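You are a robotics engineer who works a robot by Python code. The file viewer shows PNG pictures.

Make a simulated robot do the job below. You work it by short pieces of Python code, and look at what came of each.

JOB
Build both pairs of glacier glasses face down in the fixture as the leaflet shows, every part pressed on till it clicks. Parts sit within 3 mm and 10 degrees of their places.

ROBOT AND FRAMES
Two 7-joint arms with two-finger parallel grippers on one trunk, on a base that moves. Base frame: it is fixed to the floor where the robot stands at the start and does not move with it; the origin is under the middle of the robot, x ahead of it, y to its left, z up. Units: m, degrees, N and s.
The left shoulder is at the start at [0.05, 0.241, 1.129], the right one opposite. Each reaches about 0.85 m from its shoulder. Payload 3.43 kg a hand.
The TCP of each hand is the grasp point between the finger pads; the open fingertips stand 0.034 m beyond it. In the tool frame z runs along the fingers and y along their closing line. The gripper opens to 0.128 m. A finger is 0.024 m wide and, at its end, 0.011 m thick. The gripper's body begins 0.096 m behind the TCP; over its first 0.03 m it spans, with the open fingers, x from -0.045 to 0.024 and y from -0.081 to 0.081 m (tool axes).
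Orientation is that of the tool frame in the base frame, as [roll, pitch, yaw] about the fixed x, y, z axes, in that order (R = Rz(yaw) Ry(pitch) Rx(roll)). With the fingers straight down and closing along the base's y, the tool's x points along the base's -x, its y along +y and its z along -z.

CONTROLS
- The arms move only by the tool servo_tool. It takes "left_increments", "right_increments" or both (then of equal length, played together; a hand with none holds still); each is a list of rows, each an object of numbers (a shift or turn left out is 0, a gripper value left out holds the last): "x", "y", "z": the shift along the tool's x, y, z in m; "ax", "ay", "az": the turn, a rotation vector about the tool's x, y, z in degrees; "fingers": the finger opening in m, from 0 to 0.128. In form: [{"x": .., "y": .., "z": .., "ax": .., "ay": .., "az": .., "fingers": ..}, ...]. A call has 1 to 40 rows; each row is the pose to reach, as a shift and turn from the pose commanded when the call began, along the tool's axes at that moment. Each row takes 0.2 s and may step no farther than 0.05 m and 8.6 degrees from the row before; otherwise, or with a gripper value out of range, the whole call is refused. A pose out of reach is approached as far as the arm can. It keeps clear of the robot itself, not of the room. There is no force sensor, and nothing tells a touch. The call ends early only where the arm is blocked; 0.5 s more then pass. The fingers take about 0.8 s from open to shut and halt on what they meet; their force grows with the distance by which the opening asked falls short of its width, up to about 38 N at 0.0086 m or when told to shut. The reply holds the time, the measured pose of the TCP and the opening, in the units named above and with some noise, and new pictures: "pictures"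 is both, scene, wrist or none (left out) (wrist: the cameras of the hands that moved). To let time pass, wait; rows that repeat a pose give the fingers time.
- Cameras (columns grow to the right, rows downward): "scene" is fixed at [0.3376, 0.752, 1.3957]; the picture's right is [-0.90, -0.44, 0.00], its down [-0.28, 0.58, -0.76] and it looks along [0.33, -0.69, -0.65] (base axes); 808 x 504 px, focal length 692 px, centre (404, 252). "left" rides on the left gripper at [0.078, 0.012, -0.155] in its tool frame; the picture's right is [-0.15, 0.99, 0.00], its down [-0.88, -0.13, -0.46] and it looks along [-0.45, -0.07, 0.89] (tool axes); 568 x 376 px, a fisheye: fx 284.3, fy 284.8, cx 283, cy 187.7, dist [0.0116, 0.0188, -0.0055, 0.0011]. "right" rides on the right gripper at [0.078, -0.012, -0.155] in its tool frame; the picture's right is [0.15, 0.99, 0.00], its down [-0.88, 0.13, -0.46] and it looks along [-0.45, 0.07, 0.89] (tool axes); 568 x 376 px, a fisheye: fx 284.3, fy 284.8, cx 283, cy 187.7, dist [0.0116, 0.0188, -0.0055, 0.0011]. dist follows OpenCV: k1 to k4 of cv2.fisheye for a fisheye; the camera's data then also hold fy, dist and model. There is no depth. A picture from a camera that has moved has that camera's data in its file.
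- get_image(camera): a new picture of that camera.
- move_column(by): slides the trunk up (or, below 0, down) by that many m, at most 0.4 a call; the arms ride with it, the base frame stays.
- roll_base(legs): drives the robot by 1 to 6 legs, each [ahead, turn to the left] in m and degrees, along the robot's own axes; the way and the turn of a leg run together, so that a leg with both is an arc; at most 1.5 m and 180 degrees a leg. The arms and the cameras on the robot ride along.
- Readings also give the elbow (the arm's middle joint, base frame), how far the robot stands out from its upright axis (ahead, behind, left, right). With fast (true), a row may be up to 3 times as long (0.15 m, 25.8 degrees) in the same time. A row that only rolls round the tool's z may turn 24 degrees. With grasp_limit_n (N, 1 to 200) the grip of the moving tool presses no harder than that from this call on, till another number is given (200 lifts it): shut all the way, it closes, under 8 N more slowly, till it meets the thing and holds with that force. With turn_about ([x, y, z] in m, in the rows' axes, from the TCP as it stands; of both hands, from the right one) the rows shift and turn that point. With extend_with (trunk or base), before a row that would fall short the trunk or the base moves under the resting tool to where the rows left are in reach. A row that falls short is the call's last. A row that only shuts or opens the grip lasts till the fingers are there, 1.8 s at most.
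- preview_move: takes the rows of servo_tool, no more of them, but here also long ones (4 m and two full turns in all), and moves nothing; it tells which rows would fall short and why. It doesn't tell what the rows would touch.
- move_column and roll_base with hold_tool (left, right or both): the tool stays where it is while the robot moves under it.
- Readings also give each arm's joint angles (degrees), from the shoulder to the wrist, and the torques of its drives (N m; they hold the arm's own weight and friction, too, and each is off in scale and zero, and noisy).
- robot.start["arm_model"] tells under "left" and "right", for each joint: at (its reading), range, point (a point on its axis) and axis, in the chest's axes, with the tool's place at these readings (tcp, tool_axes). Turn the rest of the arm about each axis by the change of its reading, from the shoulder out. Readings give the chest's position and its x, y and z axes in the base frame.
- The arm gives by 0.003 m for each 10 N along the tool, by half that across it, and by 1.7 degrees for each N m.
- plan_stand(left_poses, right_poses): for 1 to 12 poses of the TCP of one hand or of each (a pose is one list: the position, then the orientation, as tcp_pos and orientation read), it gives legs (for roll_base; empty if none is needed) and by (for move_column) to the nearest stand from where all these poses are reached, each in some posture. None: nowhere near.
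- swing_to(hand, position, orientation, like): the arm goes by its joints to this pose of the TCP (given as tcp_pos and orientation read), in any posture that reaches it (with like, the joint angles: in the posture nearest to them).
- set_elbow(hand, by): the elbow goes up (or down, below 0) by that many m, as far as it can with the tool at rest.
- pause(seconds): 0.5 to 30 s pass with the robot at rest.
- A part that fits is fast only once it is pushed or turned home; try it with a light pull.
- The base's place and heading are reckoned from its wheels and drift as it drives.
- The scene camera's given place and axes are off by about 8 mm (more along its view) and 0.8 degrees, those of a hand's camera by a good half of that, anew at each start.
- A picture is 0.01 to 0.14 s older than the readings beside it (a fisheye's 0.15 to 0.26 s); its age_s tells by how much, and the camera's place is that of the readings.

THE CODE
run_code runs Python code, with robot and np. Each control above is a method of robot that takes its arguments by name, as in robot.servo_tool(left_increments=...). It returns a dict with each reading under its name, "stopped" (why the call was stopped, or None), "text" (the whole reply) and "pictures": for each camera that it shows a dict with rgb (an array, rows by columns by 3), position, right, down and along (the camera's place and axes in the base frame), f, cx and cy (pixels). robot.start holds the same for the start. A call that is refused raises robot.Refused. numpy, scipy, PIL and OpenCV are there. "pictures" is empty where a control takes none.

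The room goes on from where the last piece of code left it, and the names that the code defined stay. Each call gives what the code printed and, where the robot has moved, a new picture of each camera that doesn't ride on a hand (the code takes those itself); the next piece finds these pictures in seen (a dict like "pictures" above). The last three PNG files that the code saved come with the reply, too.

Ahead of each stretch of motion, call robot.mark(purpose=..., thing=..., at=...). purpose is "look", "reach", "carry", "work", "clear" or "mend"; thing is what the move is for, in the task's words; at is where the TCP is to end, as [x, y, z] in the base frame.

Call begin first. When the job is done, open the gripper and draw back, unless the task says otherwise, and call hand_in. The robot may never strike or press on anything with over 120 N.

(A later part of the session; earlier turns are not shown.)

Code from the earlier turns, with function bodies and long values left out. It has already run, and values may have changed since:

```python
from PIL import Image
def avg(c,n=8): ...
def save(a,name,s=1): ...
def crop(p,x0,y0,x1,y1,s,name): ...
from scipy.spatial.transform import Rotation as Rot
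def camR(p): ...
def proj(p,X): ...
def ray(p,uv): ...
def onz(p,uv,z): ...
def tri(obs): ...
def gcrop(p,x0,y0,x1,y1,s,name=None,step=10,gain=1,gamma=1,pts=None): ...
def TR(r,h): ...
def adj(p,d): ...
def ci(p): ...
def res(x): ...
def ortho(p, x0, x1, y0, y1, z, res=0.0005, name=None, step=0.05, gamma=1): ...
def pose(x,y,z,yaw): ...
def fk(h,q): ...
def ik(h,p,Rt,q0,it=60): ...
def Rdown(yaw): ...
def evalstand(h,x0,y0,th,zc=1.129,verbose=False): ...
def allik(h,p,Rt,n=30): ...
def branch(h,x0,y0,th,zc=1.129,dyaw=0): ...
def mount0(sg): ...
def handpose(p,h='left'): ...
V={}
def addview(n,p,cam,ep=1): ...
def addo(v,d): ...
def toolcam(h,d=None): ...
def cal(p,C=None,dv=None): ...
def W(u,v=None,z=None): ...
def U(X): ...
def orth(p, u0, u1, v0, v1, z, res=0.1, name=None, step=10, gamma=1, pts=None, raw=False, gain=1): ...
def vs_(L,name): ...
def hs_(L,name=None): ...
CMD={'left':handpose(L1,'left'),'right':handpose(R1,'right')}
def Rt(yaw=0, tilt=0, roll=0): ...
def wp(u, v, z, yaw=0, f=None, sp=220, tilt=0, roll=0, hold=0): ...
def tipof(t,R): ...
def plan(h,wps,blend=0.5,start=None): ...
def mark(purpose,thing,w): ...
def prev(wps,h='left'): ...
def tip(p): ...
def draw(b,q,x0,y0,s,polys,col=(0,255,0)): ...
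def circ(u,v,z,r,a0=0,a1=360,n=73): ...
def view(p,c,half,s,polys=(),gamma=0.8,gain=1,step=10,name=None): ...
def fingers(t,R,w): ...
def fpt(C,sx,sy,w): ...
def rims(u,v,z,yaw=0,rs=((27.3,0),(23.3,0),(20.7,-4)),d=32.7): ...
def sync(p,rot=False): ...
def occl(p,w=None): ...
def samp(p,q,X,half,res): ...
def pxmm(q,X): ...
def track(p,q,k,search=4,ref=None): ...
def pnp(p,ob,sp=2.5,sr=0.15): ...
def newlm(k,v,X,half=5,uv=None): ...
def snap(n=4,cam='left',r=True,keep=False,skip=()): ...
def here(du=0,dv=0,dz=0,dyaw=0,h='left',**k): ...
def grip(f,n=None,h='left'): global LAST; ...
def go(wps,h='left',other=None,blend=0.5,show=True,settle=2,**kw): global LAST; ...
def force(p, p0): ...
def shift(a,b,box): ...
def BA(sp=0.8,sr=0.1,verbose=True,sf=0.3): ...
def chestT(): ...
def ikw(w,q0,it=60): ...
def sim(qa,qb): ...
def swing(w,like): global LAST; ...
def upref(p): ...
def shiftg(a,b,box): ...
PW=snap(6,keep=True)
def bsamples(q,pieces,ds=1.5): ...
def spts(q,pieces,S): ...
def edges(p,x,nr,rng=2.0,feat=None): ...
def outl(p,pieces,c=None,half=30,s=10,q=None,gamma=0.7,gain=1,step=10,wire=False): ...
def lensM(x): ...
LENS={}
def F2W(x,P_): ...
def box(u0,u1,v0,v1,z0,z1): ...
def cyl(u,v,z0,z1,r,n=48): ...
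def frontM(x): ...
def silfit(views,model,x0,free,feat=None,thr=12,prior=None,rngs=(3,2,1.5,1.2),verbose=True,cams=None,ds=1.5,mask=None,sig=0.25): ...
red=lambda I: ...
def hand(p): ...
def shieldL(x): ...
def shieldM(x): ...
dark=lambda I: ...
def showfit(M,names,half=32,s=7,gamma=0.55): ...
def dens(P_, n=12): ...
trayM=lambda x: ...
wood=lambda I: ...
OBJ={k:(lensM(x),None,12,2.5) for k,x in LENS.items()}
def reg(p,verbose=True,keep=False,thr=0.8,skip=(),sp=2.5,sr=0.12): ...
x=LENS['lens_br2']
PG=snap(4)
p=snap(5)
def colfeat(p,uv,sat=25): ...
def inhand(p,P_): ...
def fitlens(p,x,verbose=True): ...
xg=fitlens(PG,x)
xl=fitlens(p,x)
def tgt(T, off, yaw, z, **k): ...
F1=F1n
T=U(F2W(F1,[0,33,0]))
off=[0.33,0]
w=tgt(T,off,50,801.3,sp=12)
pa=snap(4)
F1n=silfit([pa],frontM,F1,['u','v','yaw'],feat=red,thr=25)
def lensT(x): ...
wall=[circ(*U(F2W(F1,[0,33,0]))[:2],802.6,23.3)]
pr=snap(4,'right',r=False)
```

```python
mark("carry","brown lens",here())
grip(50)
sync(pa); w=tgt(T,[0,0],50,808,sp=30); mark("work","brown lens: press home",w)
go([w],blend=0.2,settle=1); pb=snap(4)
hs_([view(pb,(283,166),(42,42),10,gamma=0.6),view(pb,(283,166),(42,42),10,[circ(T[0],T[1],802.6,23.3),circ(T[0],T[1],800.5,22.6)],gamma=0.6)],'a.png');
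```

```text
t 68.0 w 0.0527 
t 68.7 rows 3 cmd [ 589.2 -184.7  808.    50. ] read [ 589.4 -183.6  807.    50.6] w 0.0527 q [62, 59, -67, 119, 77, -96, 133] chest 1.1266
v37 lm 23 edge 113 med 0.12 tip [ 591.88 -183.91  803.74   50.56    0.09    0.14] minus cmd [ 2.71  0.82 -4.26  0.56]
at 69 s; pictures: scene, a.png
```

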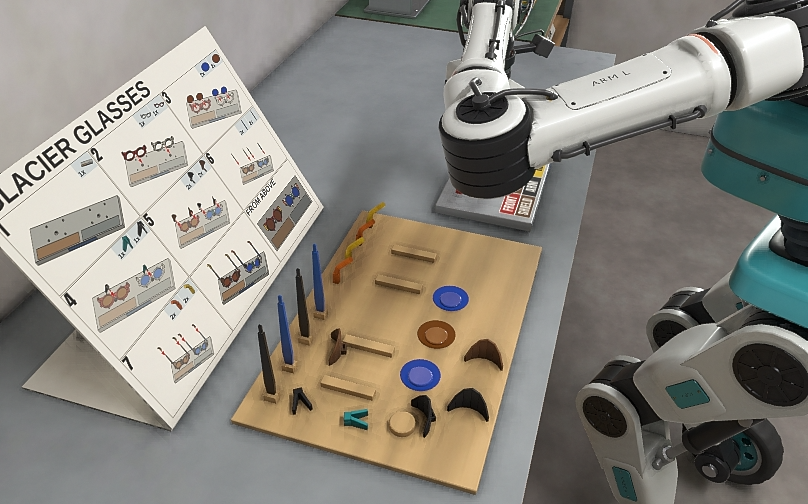

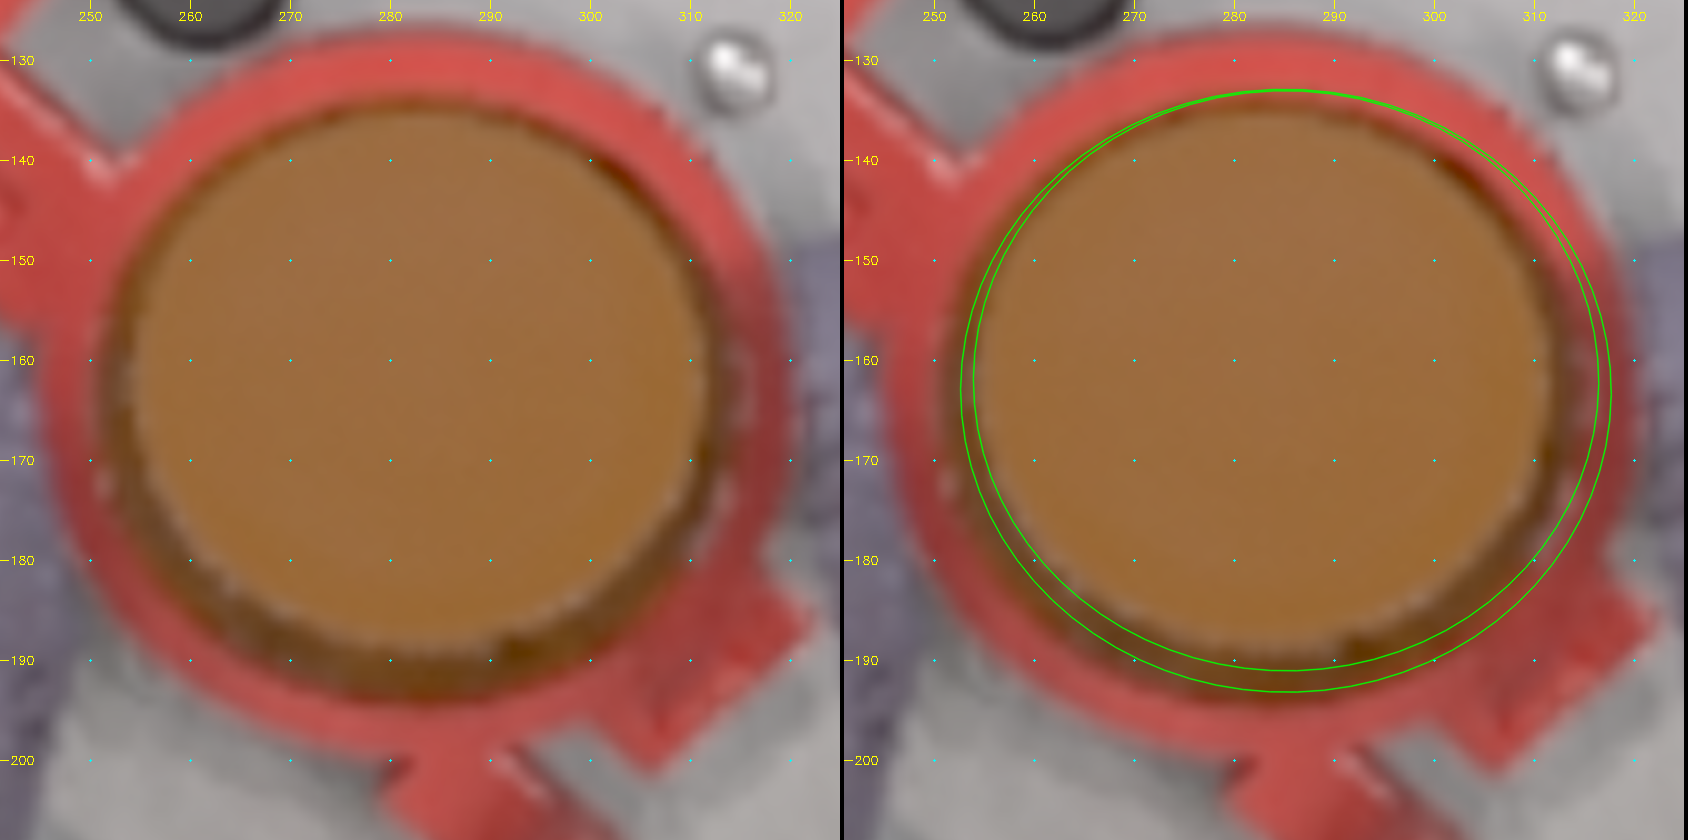

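```python
LAST=robot.pause(seconds=0.5); pb=snap(4)
def frontT(x):
    P_=frontM(dict(x,u=0,v=0,z=0,yaw=0)); Rr=Rot.from_euler('xyz',[x['rx'],x['ry'],x['yaw']],degrees=True).as_matrix()
    return [W(U(a)@Rr.T+[x['u'],x['v'],x['z']]) for a in P_]
xf=silfit([pb],frontT,dict(F1,rx=0,ry=0),['u','v','z','yaw','rx','ry'],feat=red,thr=25,rngs=(4,3,2,1.2))
Image.fromarray(outl(pb,frontT(xf),c=(260,140),half=(110,85),s=7)).save('a.png')
```

```text
v38 lm 23 edge 111 med 0.11 tip [ 591.62 -185.09  806.54   50.45   -0.01    0.27] minus cmd [ 2.45 -0.36 -1.46  0.45]
u=589.15(0.06) v=-220.06(0.05) z=801.23(0.17) yaw=-2.06(0.07) rx=2.62(0.21) ry=-4.34(0.54) n [355] med 0.24
at 69 s; pictures: scene, a.png
```

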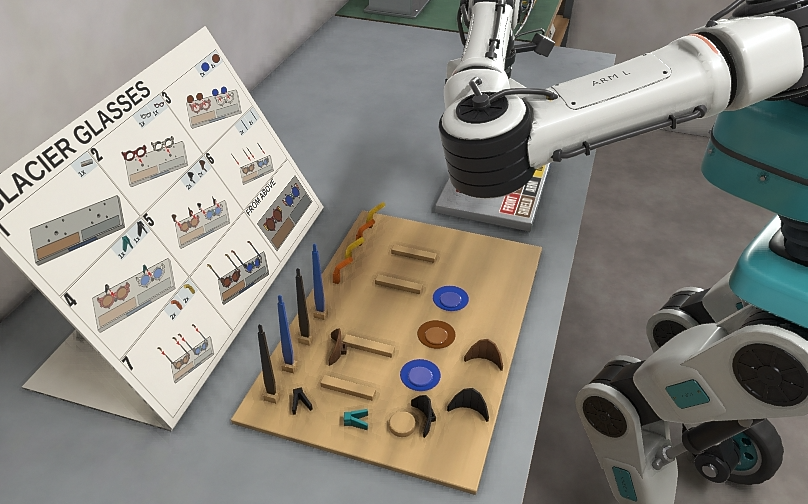

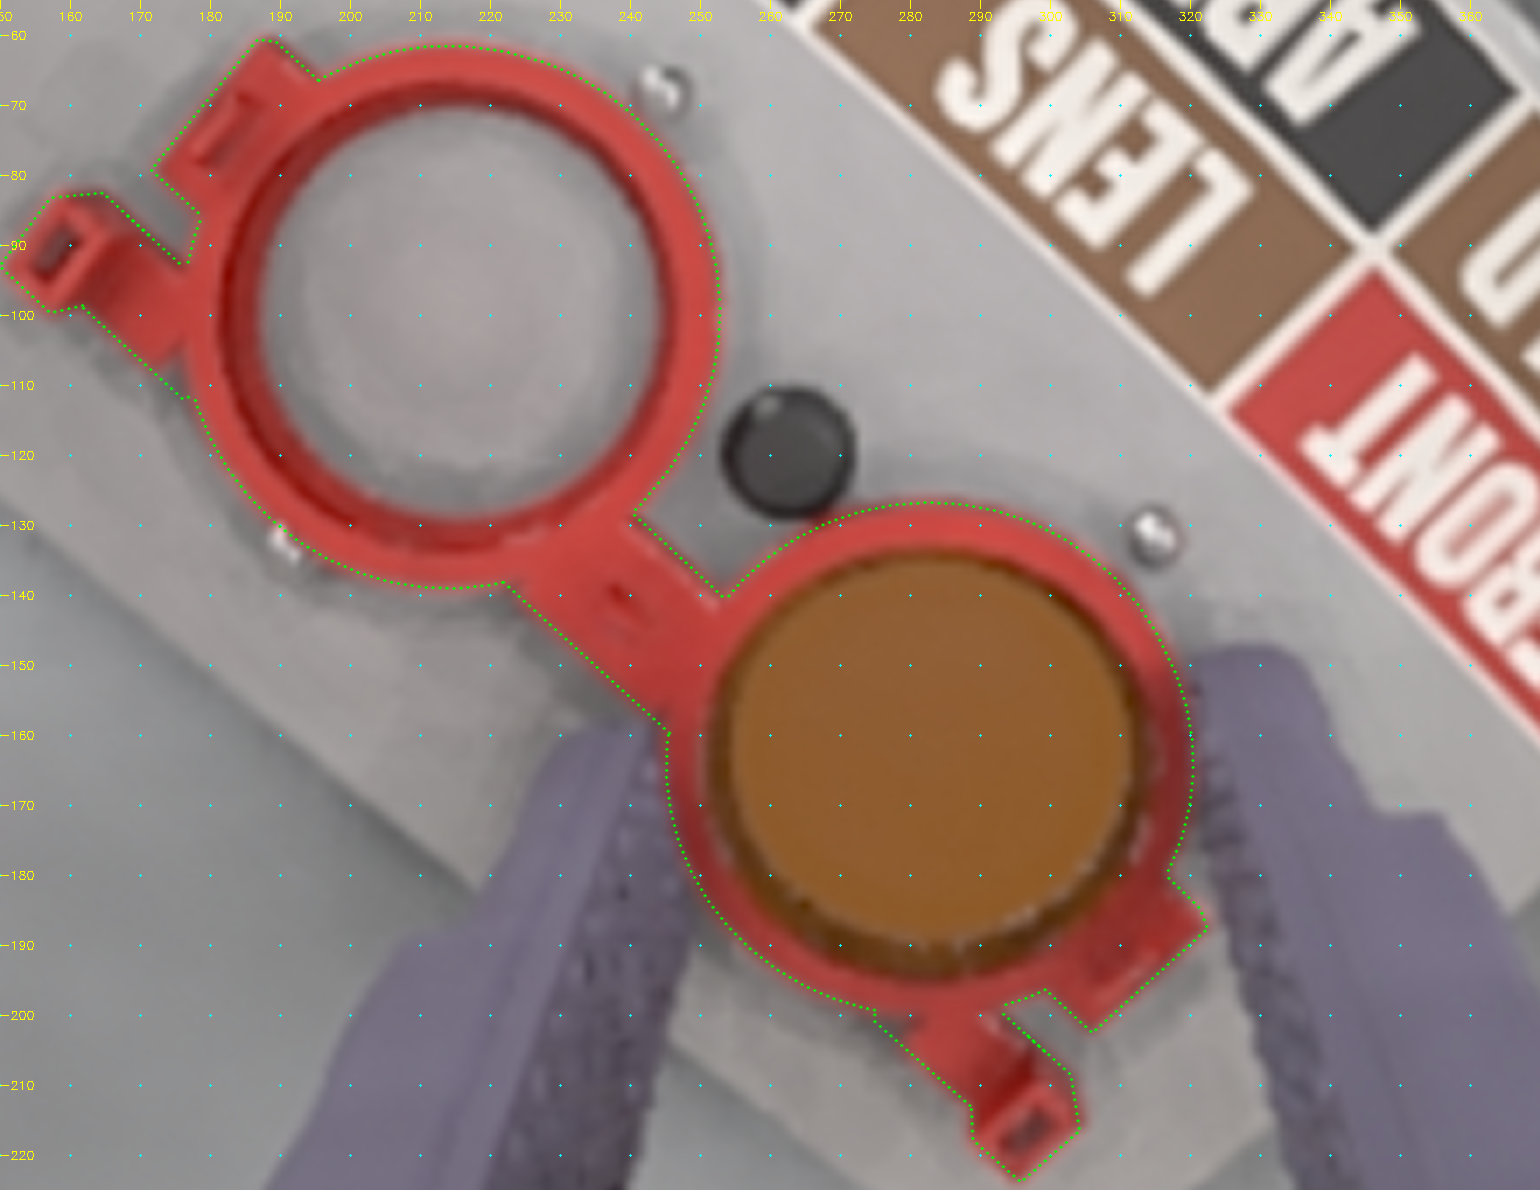

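```python
sync(pb); w=here(du=-1.3,dv=1.8,dz=-6.8,dyaw=1.8,sp=10); mark("mend","red front: set back between the pins",w)
go([here(du=-1.3,dv=1.8,dz=-1.5,dyaw=1.8,sp=8),w],blend=0.2,settle=2); pa=snap(4)
xf=silfit([pa],frontT,dict(F1,rx=0,ry=0),['u','v','z','yaw','rx','ry'],feat=red,thr=25,rngs=(4,3,2,1.2))
```

```text
t 70.9 rows 8 cmd [ 590.3 -183.3  799.7   51.8] read [ 587.4 -183.   802.9   52.3] w 0.0527 q [62, 60, -67, 119, 76, -95, 134] chest 1.1266
v39 lm 21 edge 95 med 0.10 tip [ 590.04 -183.67  801.77   52.18   -0.12    0.46] minus cmd [-0.27 -0.39  2.03  0.38]
u=588.31(0.06) v=-219.08(0.05) z=798.45(0.17) yaw=-0.23(0.07) rx=-1.20(0.19) ry=-1.07(0.43) n [354] med 0.21
at 71 s; pictures: scene
```

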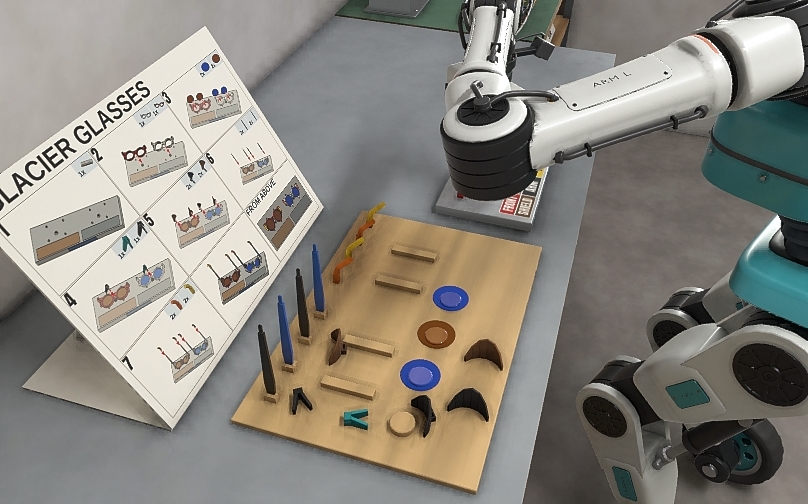

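```python
grip(62)
w=here(du=-1.2,dv=-1.5,dz=10.5,sp=40); mark("work","brown lens: press home",w)
go([w],blend=0.2,settle=0,show=False); grip(0); pb=snap(4)
xf=silfit([pb],frontT,dict(F1,rx=0,ry=0),['u','v','z','yaw','rx','ry'],feat=red,thr=25,rngs=(4,3,2,1.2))
Image.fromarray(outl(pb,frontT(xf),c=(260,140),half=(110,85),s=7)).save('a.png')
```

```text
t 71.7 w 0.0617 
t 76.0 w 0.0 
v40 lm 25 edge 82 med 0.11 tip [ 585.57 -185.07  811.55   51.85   -0.18   -0.  ] minus cmd [-3.54 -0.29  1.31  0.05]
u=588.22(0.08) v=-219.49(0.05) z=796.45(0.26) yaw=-0.20(0.11) rx=-0.70(0.40) ry=-0.48(0.57) n [278] med 0.14
at 76 s; pictures: scene, a.png
```

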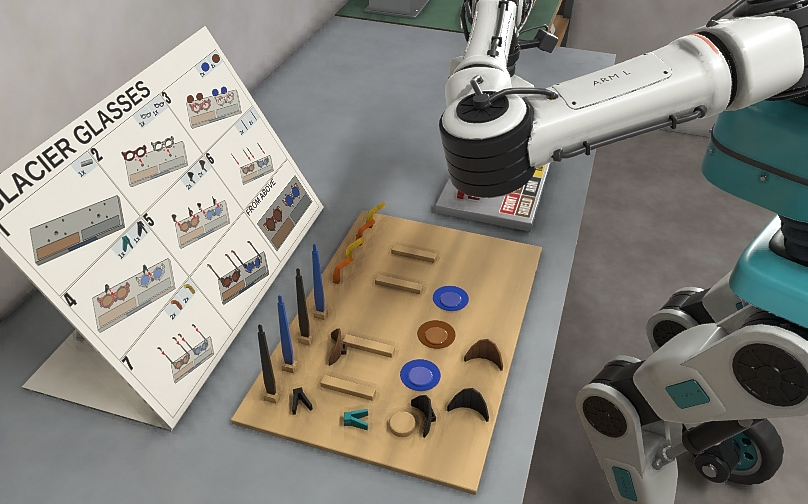

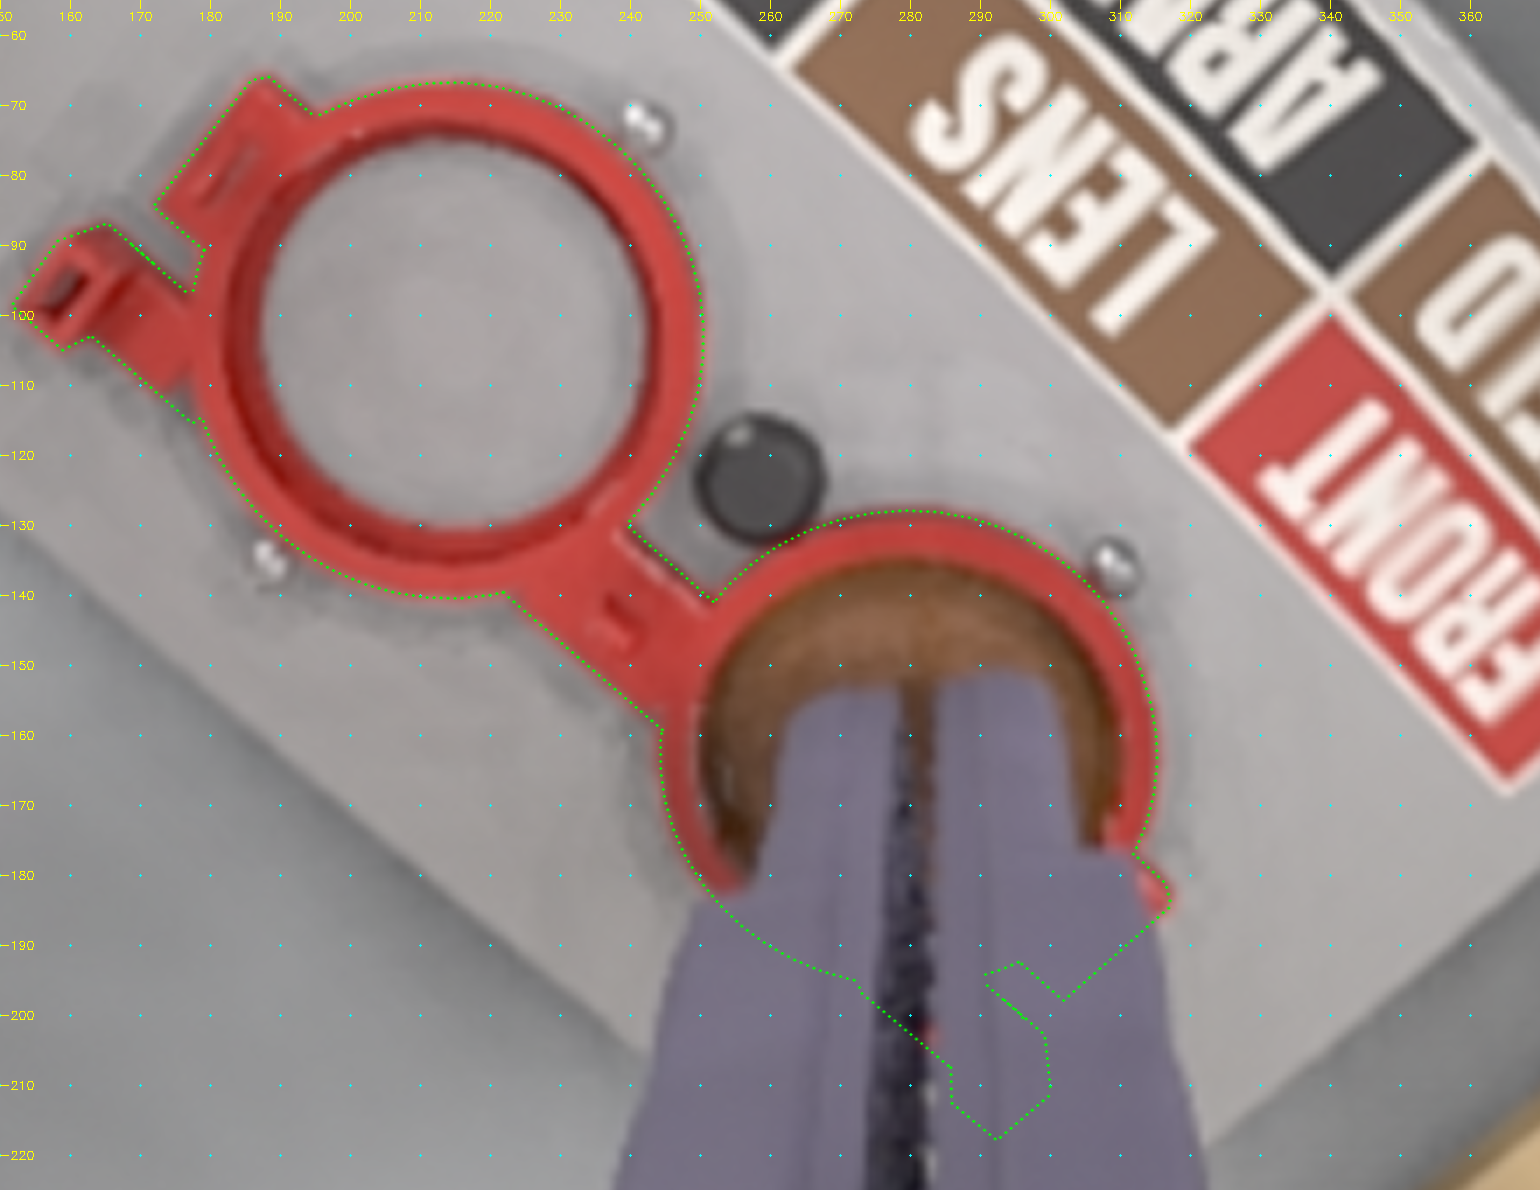

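```python
sync(pb); F1=dict(F1,u=xf['u']+0.1,v=xf['v']+0.1,yaw=xf['yaw']); T=U(F2W(F1,[0,33,0]))
w=wp(T[0],T[1],788,50,sp=25); mark("work","brown lens: press home",w)
go([wp(T[0],T[1],804,50,sp=25),w],blend=0.2,settle=1,grasp_limit_n=200); pa=snap(4); print(force(pa,pb))
F1n=silfit([pa],frontM,F1,['u','v','z','yaw'],feat=red,thr=25)
view(pa,(283,160),(60,45),10,name='a.png');
```

```text
t 77.5 rows 7 cmd [ 588.4 -186.4  788.    50. ] read [ 585.5 -185.4  801.5   50. ] w 0.0 q [61, 59, -67, 119, 76, -95, 132] chest 1.1276
v41 lm 23 edge 112 med 0.11 tip [ 587.97 -186.01  800.13   49.97   -0.04    0.25] minus cmd [-0.47  0.38 12.13 -0.03]
[  6.5  -6.4 -30.3]
u=588.23(0.06) v=-219.53(0.04) z=796.95(0.17) yaw=-0.07(0.05) n [294] med 0.16
at 78 s; pictures: scene, a.png
```

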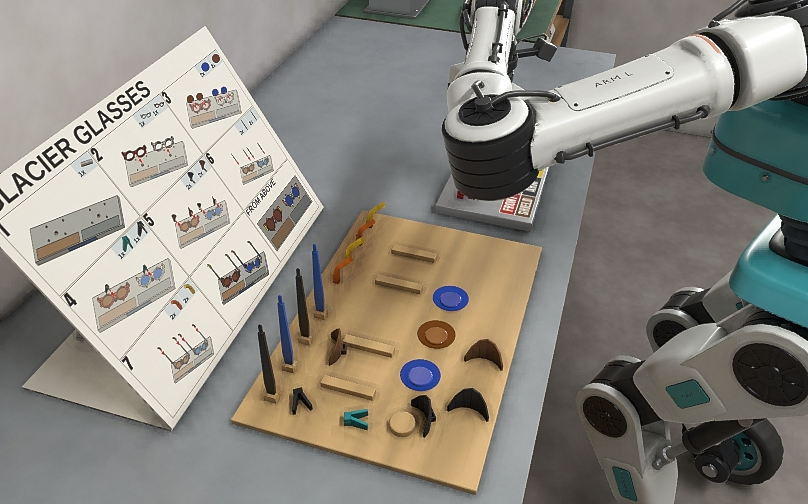

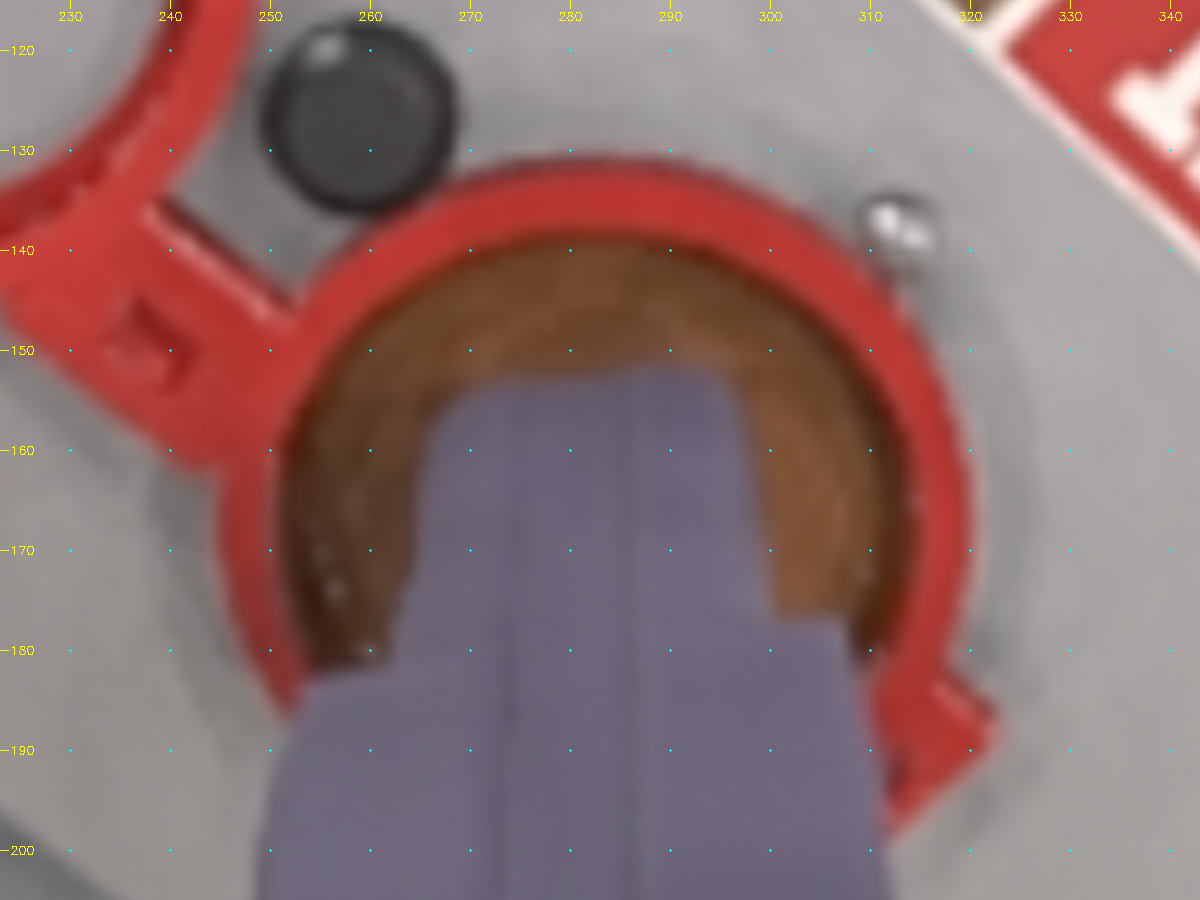

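```python
F1=dict(F1,u=F1n['u'],v=F1n['v'],yaw=F1n['yaw'])
FW_=dict(d=33.03,R=27,t=6.3,hu=19.2,hv=66.1,ha=4.6,hb=3.9,hz=14.2,lv=65.8,lu=8.7,b0=2.3,b1=15.5,eu=4.5)
def frontTop(x):
    L=[]; t=x['t']
    for s in(-1,1):
        L+=[cyl(0,s*x['d'],t,t,x['R']),box(x['hu']-x['ha'],x['hu']+x['ha'],s*(x['hv']-x['hb']),s*(x['hv']+x['hb']),x['hz'],x['hz']),box(-x['lu'],x['lu'],s*55,s*x['lv'],t,t),box(x['hu']-x['eu'],x['hu']+x['eu'],s*48,s*62,t,t)]
    L.append(box(x['b0'],x['b1'],-14,14,t,t)); return [F2W(x,P_) for P_ in L]
bright=lambda I:I.min(-1)
xw=silfit([V[n] for n in['v21','v23','v5','v1']]+[V['S']],frontTop,dict(FW_,u=637,v=201,z=793.6,yaw=0),['u','v','yaw']+list(FW_),feat=bright,thr=10,rngs=(2,1.5,1.2),prior={k:0.6 for k in FW_})
FW_={k:xw[k] for k in FW_}
for p_ in [PW,V['v34']]: F2=silfit([p_],frontTop,dict(FW_,u=589,v=-396.5,z=796.3,yaw=0),['u','v','yaw'],feat=bright,thr=8,rngs=(2,1.5,1.2))
F2=silfit([PW],frontTop,dict(FW_,u=589,v=-396.5,z=796.3,yaw=0),['u','v','yaw'],feat=bright,thr=8,rngs=(2,1.5,1.2))
vs_([outl(V['v23'],frontTop(xw),half=(100,50),s=7),outl(PW,frontTop(F2),half=(100,50),s=7)],'a.png')
def cloud(pcs,n=9):
    out=[]
    for P_ in pcs:
        if len(P_)>30: out.append(P_); continue
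        for i in range(len(P_)):
            for j in range(i): out.append(P_[i]+(P_[j]-P_[i])*np.linspace(0,1,n)[:,None])
    return np.vstack(out)
def clear(w,op,objs,up=True):
    # least gap (mm) between the fingers at waypoint w, opening op, and each object
    res={}
    for k,pcs in objs.items():
        Q=(cloud(pcs)-w['t'])@w['R']*1e3; h=34+2.2*0-Q[:,2]; th=np.where(h>30,19+6*(h-30)/100,11+np.clip(h,0,30)/12)
        dx=np.maximum(np.abs(Q[:,0])-12.3,0); ay=np.abs(Q[:,1]); dy=np.maximum(np.maximum(op/2-ay,ay-op/2-th),0); dz=np.maximum(-h,0)
        d=np.sqrt(dx**2+dy**2+dz**2).min()
        if d<15: res[k]=round(float(d),1)
    return res
def trayobjs(ex=()): return {k:v[0] for k,v in OBJ.items() if k!='tray' and k not in ex}
for k,ys in [('lens_b2',(50,60,70)),('lens_br1',(-50,-60,0)),('lens_b1',(-50,))]:
    for y in ys: print(k,y,clear(wp(LENS[k]['u'],LENS[k]['v'],794.2,y),55,trayobjs([k])))
```

```text
u=637.22(0.03) v=201.62(0.03) yaw=0.02(0.03) d=32.93(0.03) R=27.12(0.02) t=6.25(0.05) hu=19.04(0.07) hv=65.93(0.06) ha=5.29(0.07) hb=3.80(0.06) hz=14.05(0.09) lv=65.82(0.06) lu=8.82(0.07) b0=1.83(0.10) b1=15.55(0.07) eu=4.88(0.10) n [267, 285, 291, 261, 222] med 0.16
u=589.23(0.04) v=-397.01(0.04) yaw=0.20(0.05) n [295] med 0.18
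u=589.28(0.06) v=-396.84(0.07) yaw=0.24(0.08) n [139] med 0.13
u=589.23(0.04) v=-397.01(0.04) yaw=0.20(0.05) n [295] med 0.18
lens_b2 50 {'k1': 6.1, 'k2': 11.2}
lens_b2 60 {'k1': 9.3, 'k2': 11.8}
lens_b2 70 {'k2': 10.3}
lens_br1 -50 {}
lens_br1 -60 {}
lens_br1 0 {'lens_b1': 4.6, 'lens_b2': 4.6}
lens_b1 -50 {}
at 78 s; pictures: a.png
```

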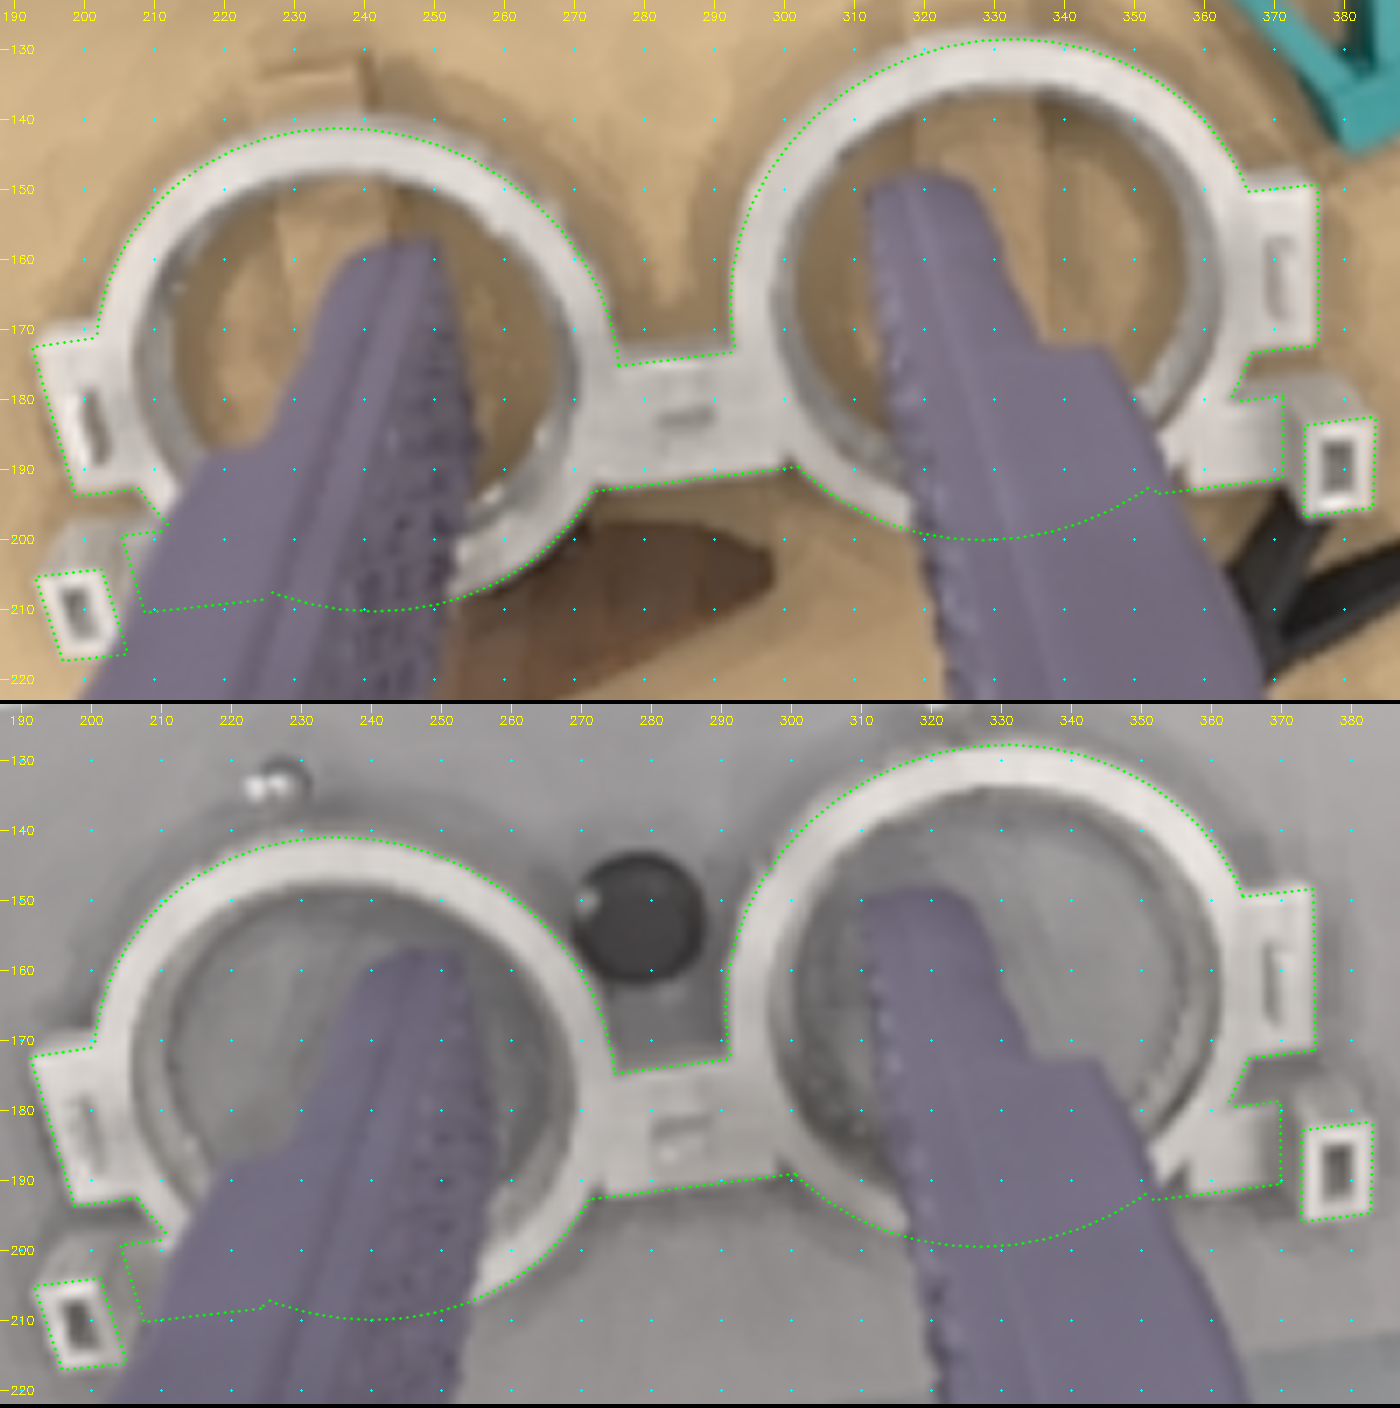

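```python
def pick_lens(k,name,yaw,lift=26,via=()):
    global PG,OFF
    x=LENS[k]; mark("reach",name,wp(x['u'],x['v'],794.2,yaw))
    c=tipof(*CMD['left'])
    go([wp(c[0],c[1],825,c[3],sp=110)]+list(via)+[wp(x['u'],x['v'],836,yaw,f=55),wp(x['u'],x['v'],803,yaw,sp=90)],settle=2)
    p=snap(4); e=tip(p)-p['cmd']; assert np.abs(e[:3]).max()<4.5
    sync(p); go([wp(x['u'],x['v'],794.0,yaw,sp=25)],blend=0.2,settle=1,show=False)
    p=snap(3); z=tip(p)[2]
    if not 793.2<z<795.0: sync(p); go([here(dz=794.1-z,sp=10)],blend=0.1,settle=0,show=False)
    r=grip(0,15); OBJ.pop(k); PG=snap(4); assert 0.043<r['left_gripper_width']<0.046
    c=tip(PG); xl=silfit([PG],lensM,dict(x,u=c[0],v=c[1]),['u','v'],rngs=(2,1.5,1.2),ds=1); OFF=inhand(PG,W(xl['u'],xl['v'],xl['z'])); print('in hand',OFF.round(2)); OFF[1]=0
    return xl
xl=pick_lens('lens_b2','blue lens',55)
Image.fromarray(outl(PG,lensM(xl),half=(70,50),s=8)).save('a.png')
```

```text
t 81.0 rows 17 cmd [565.4 195.8 803.   55. ] read [563.2 198.  804.2  55.3] w 0.0551 q [57, 119, -83, 109, 98, -65, 70] chest 1.1294
v42 lm 1 edge 503 med 0.18 tip [565.33 196.7  803.06  55.17  -0.04  -0.29] minus cmd [-0.05  0.92  0.06  0.17]
v43 lm 1 edge 504 med 0.18 tip [565.98 195.58 794.61  55.14   0.02  -0.35] minus cmd [ 0.6  -0.19  0.61  0.14]
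t 83.3 w 0.0441 
v44 lm 1 edge 429 med 0.20 tip [565.98 195.65 793.41  55.18   0.04  -0.35] minus cmd [ 0.59 -0.13 -0.59  0.18]
u=565.81(0.06) v=195.39(0.05) n [131] med 0.12
in hand [ 0.31 -0.   -2.18]
at 83 s; pictures: scene, a.png
```

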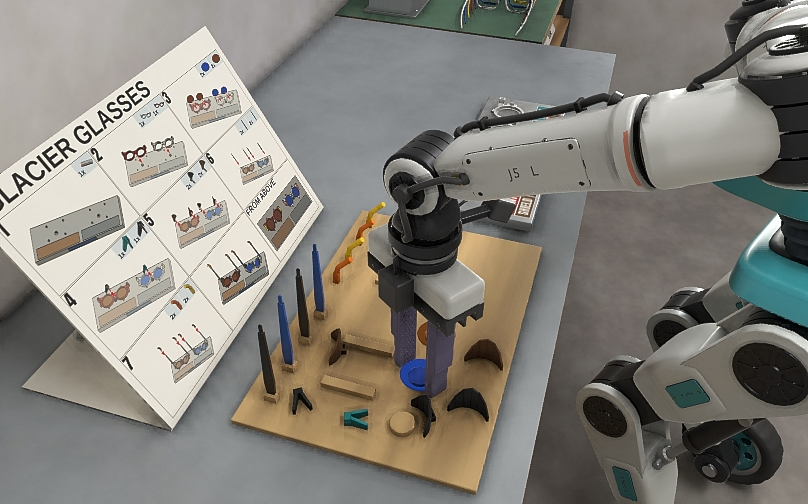

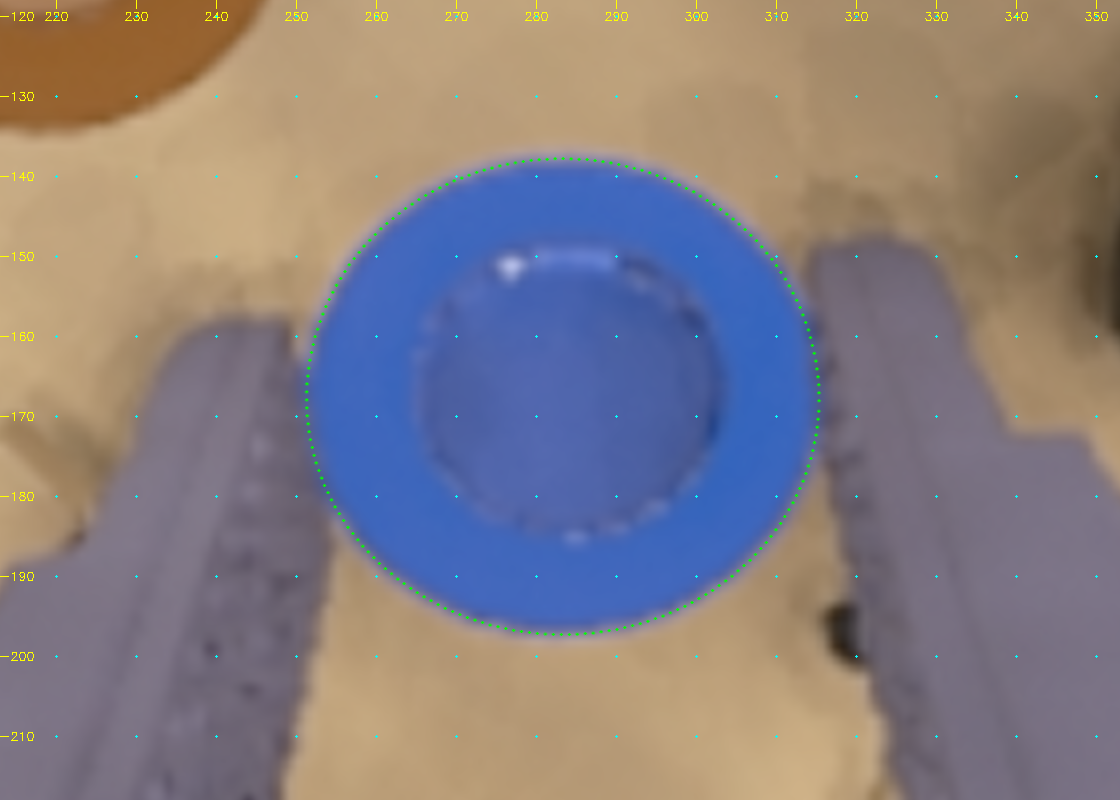

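```python
def fitF(i,p,free=('u','v','yaw'),verbose=True):
    global F1,F2
    if i==1: F1=silfit([p],frontM,F1,list(free),feat=red,thr=25,rngs=(3,2,1.2),verbose=verbose); return F1
    F2=silfit([p],frontTop,F2,list(free),feat=bright,thr=8,rngs=(2.5,1.5,1.2),verbose=verbose); return F2
def FF(i): return F1 if i==1 else F2
def heldat(p,off):
    t,R=hand(p); return U(t+R@(np.array([off[0],off[1],34+(off[2] if len(off)>2 else 0)])*1e-3))
def carry_lens(i,side,name,yaw):
    sync(PG); T=U(F2W(FF(i),[0,33*side,0])); mark("carry",name,tgt(T,OFF,yaw,803.2))
    go([here(dz=36,sp=110),tgt(T,OFF,yaw,832),tgt(T,OFF,yaw,809,sp=70)],settle=2)
    p=snap(4); fitF(i,p); T=U(F2W(FF(i),[0,33*side,0])); print('err',(heldat(p,OFF)-T)[:2].round(2))
    sync(p); go([tgt(T,OFF,yaw,803.3,sp=15)],blend=0.2,settle=2,show=False)
    p=snap(4); fitF(i,p); T=U(F2W(FF(i),[0,33*side,0])); print('err',(heldat(p,OFF)-T)[:2].round(2)); return p,T
p,T=carry_lens(2,1,'blue lens',50)
view(p,(283,165),(70,50),9,name='a.png');
```

```text
t 87.6 rows 21 cmd [ 589.3 -363.8  809.    50. ] read [ 586.7 -364.4  811.5   50.3] w 0.0441 q [70, 25, -72, 94, 72, -100, 140] chest 1.1267
v45 lm 42 edge 57 med 0.10 tip [ 589.45 -364.6   809.98   50.16   -0.12    0.06] minus cmd [ 0.14 -0.83  0.98  0.16]
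u=589.41(0.04) v=-397.09(0.04) yaw=0.16(0.05) n [322] med 0.17
err [-0.05 -0.74]
v46 lm 40 edge 54 med 0.11 tip [ 589.36 -363.53  803.07   50.16   -0.12    0.08] minus cmd [-0.15  0.33 -0.23  0.16]
u=589.40(0.03) v=-397.08(0.04) yaw=0.13(0.04) n [348] med 0.17
err [-0.16  0.32]
at 89 s; pictures: scene, a.png
```

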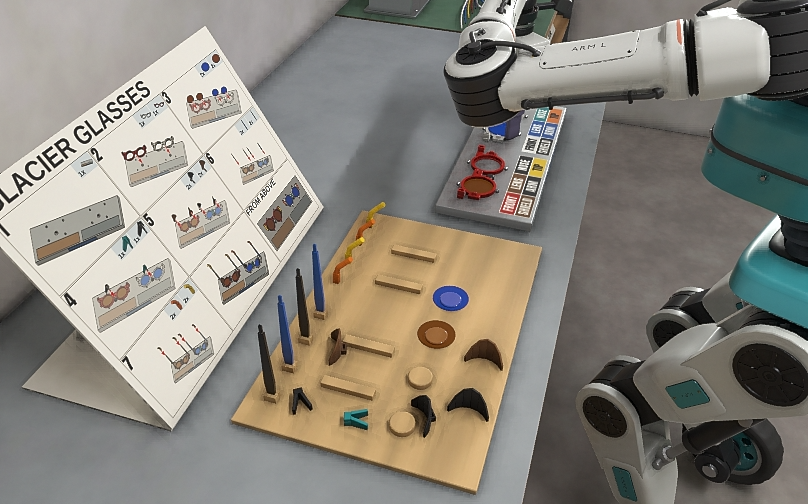

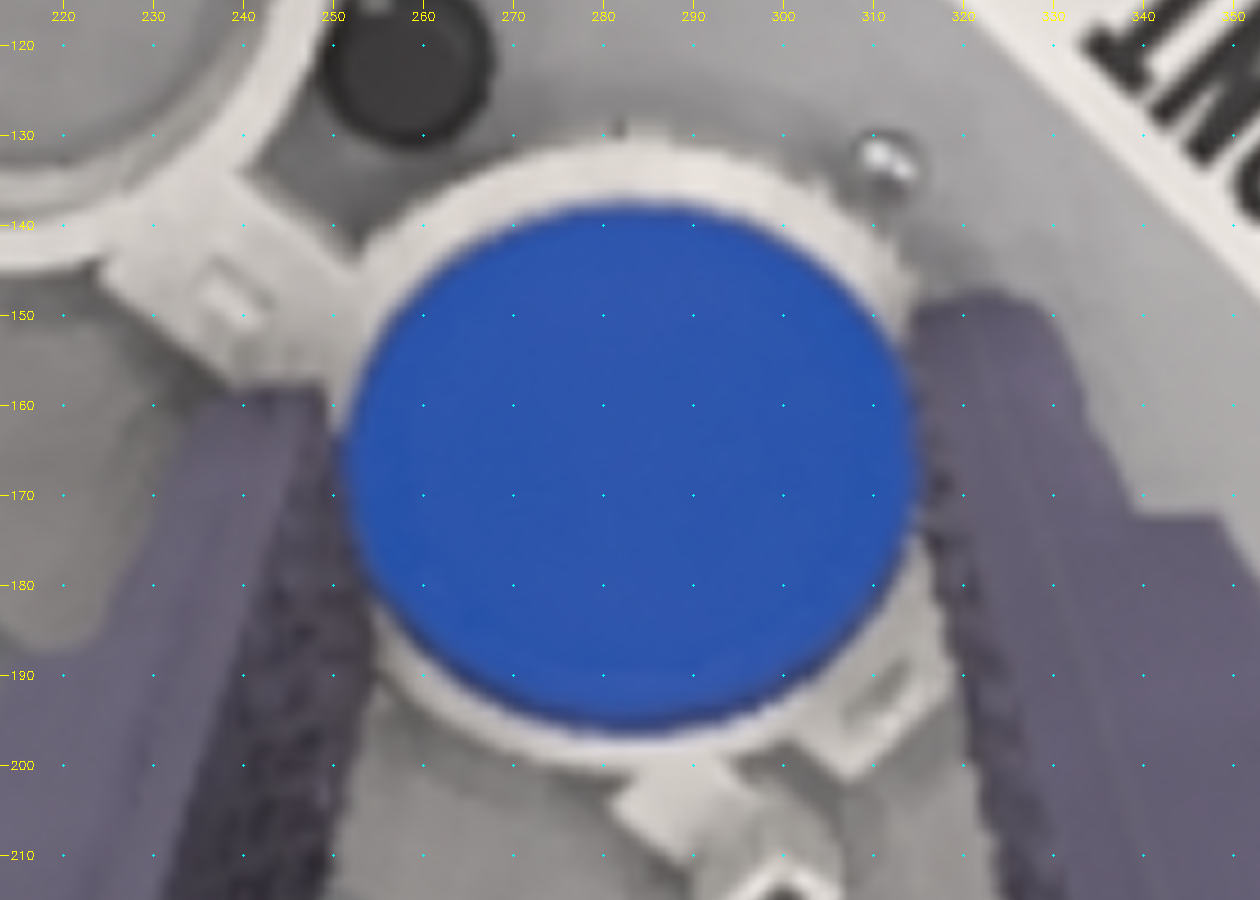

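```python
grip(58,200); pb=snap(4); fitF(2,pb)
hs_([view(pb,(283,166),(45,42),9,gamma=0.7),view(pb,(283,166),(45,42),9,[circ(T[0],T[1],802.6,23.3),circ(T[0],T[1],800.5,22.5)],gamma=0.7)],'a.png');
```

```text
t 89.7 w 0.0581 
v47 lm 38 edge 53 med 0.11 tip [ 589.29 -363.56  803.05   50.15   -0.1     0.08] minus cmd [-0.22  0.29 -0.25  0.15]
u=589.38(0.03) v=-397.03(0.04) yaw=0.18(0.04) n [395] med 0.20
at 90 s; pictures: scene, a.png
```

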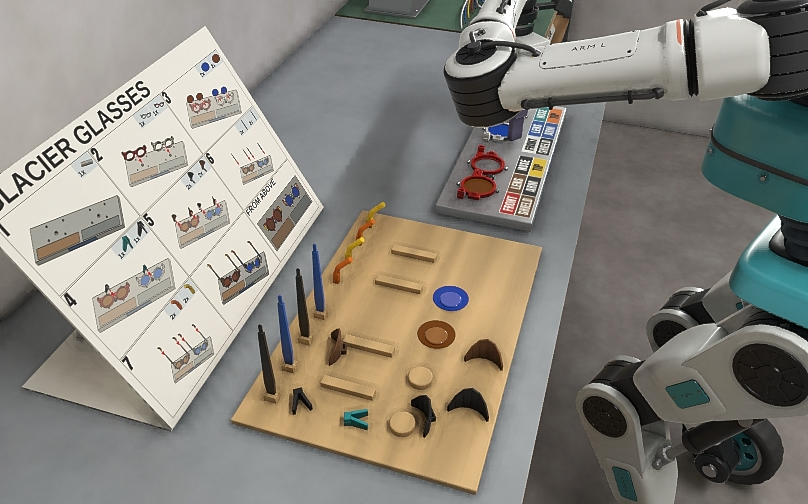

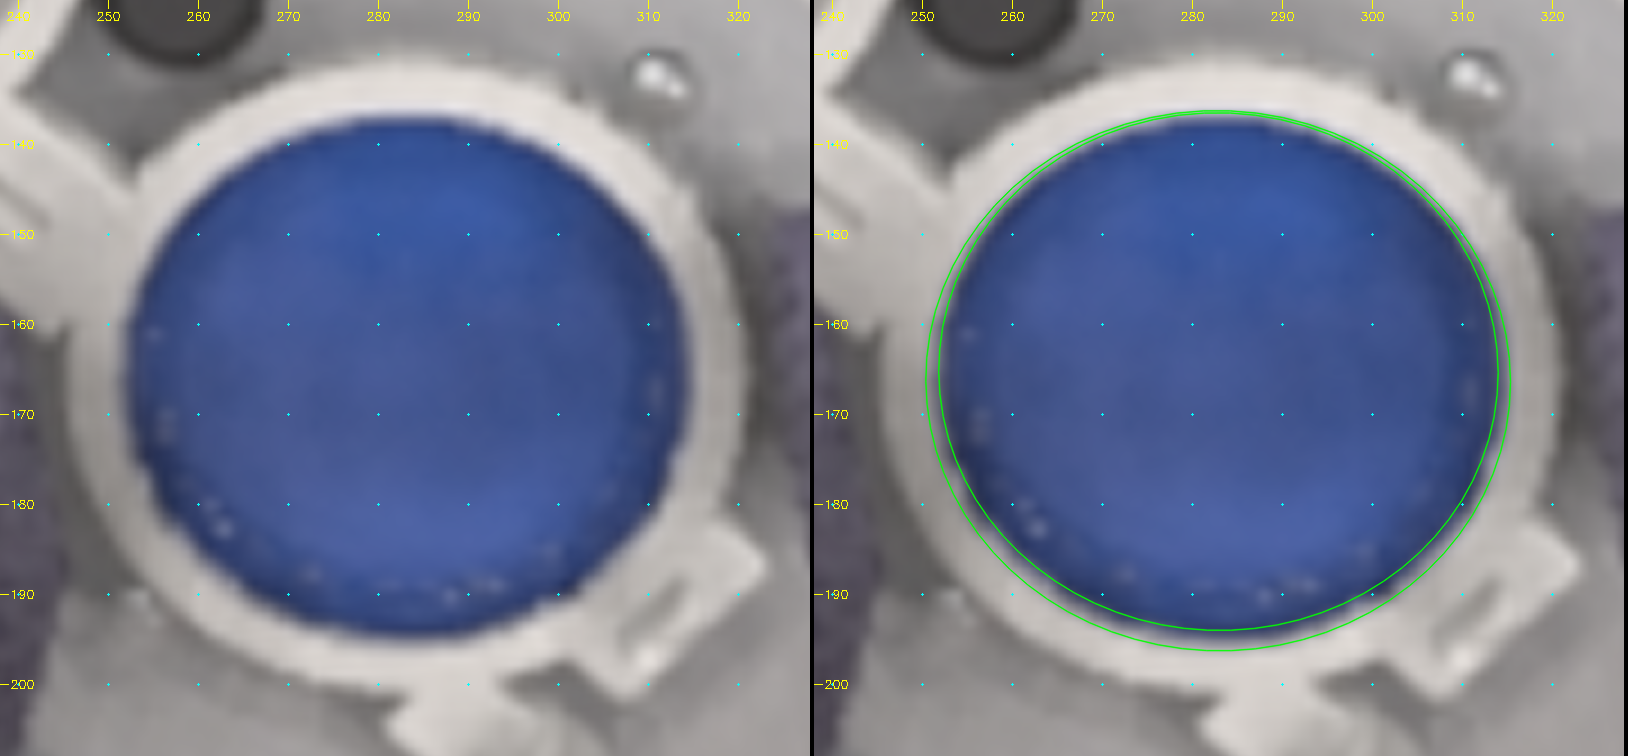

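```python
def press_lens(i,T,name,yaw,p0):
    w=wp(T[0],T[1],787.5,yaw,sp=28); mark("work",name+": press home",w)
    go([wp(T[0],T[1],809,yaw,sp=30),wp(T[0],T[1],809.5,yaw,sp=1.2,f=0),w],blend=0.2,settle=1)
    pa=snap(4); print('force',force(pa,p0)); fitF(i,pa); return pa
pa=press_lens(2,T,'blue lens',50,pb)
view(pa,(283,160),(60,45),10,name='a.png');
```

```text
t 91.6 rows 9 cmd [ 589.3 -364.1  787.5   50. ] read [ 587.4 -362.9  801.9   50.4] w 0.0 q [69, 25, -72, 94, 71, -99, 140] chest 1.1281
v48 lm 41 edge 52 med 0.10 tip [ 589.54 -363.87  800.88   50.19    0.08    0.46] minus cmd [ 0.22  0.2  13.38  0.19]
force [  2.   -8.7 -27.3]
u=589.35(0.03) v=-397.04(0.04) yaw=0.19(0.05) n [310] med 0.17
at 92 s; pictures: scene, a.png
```

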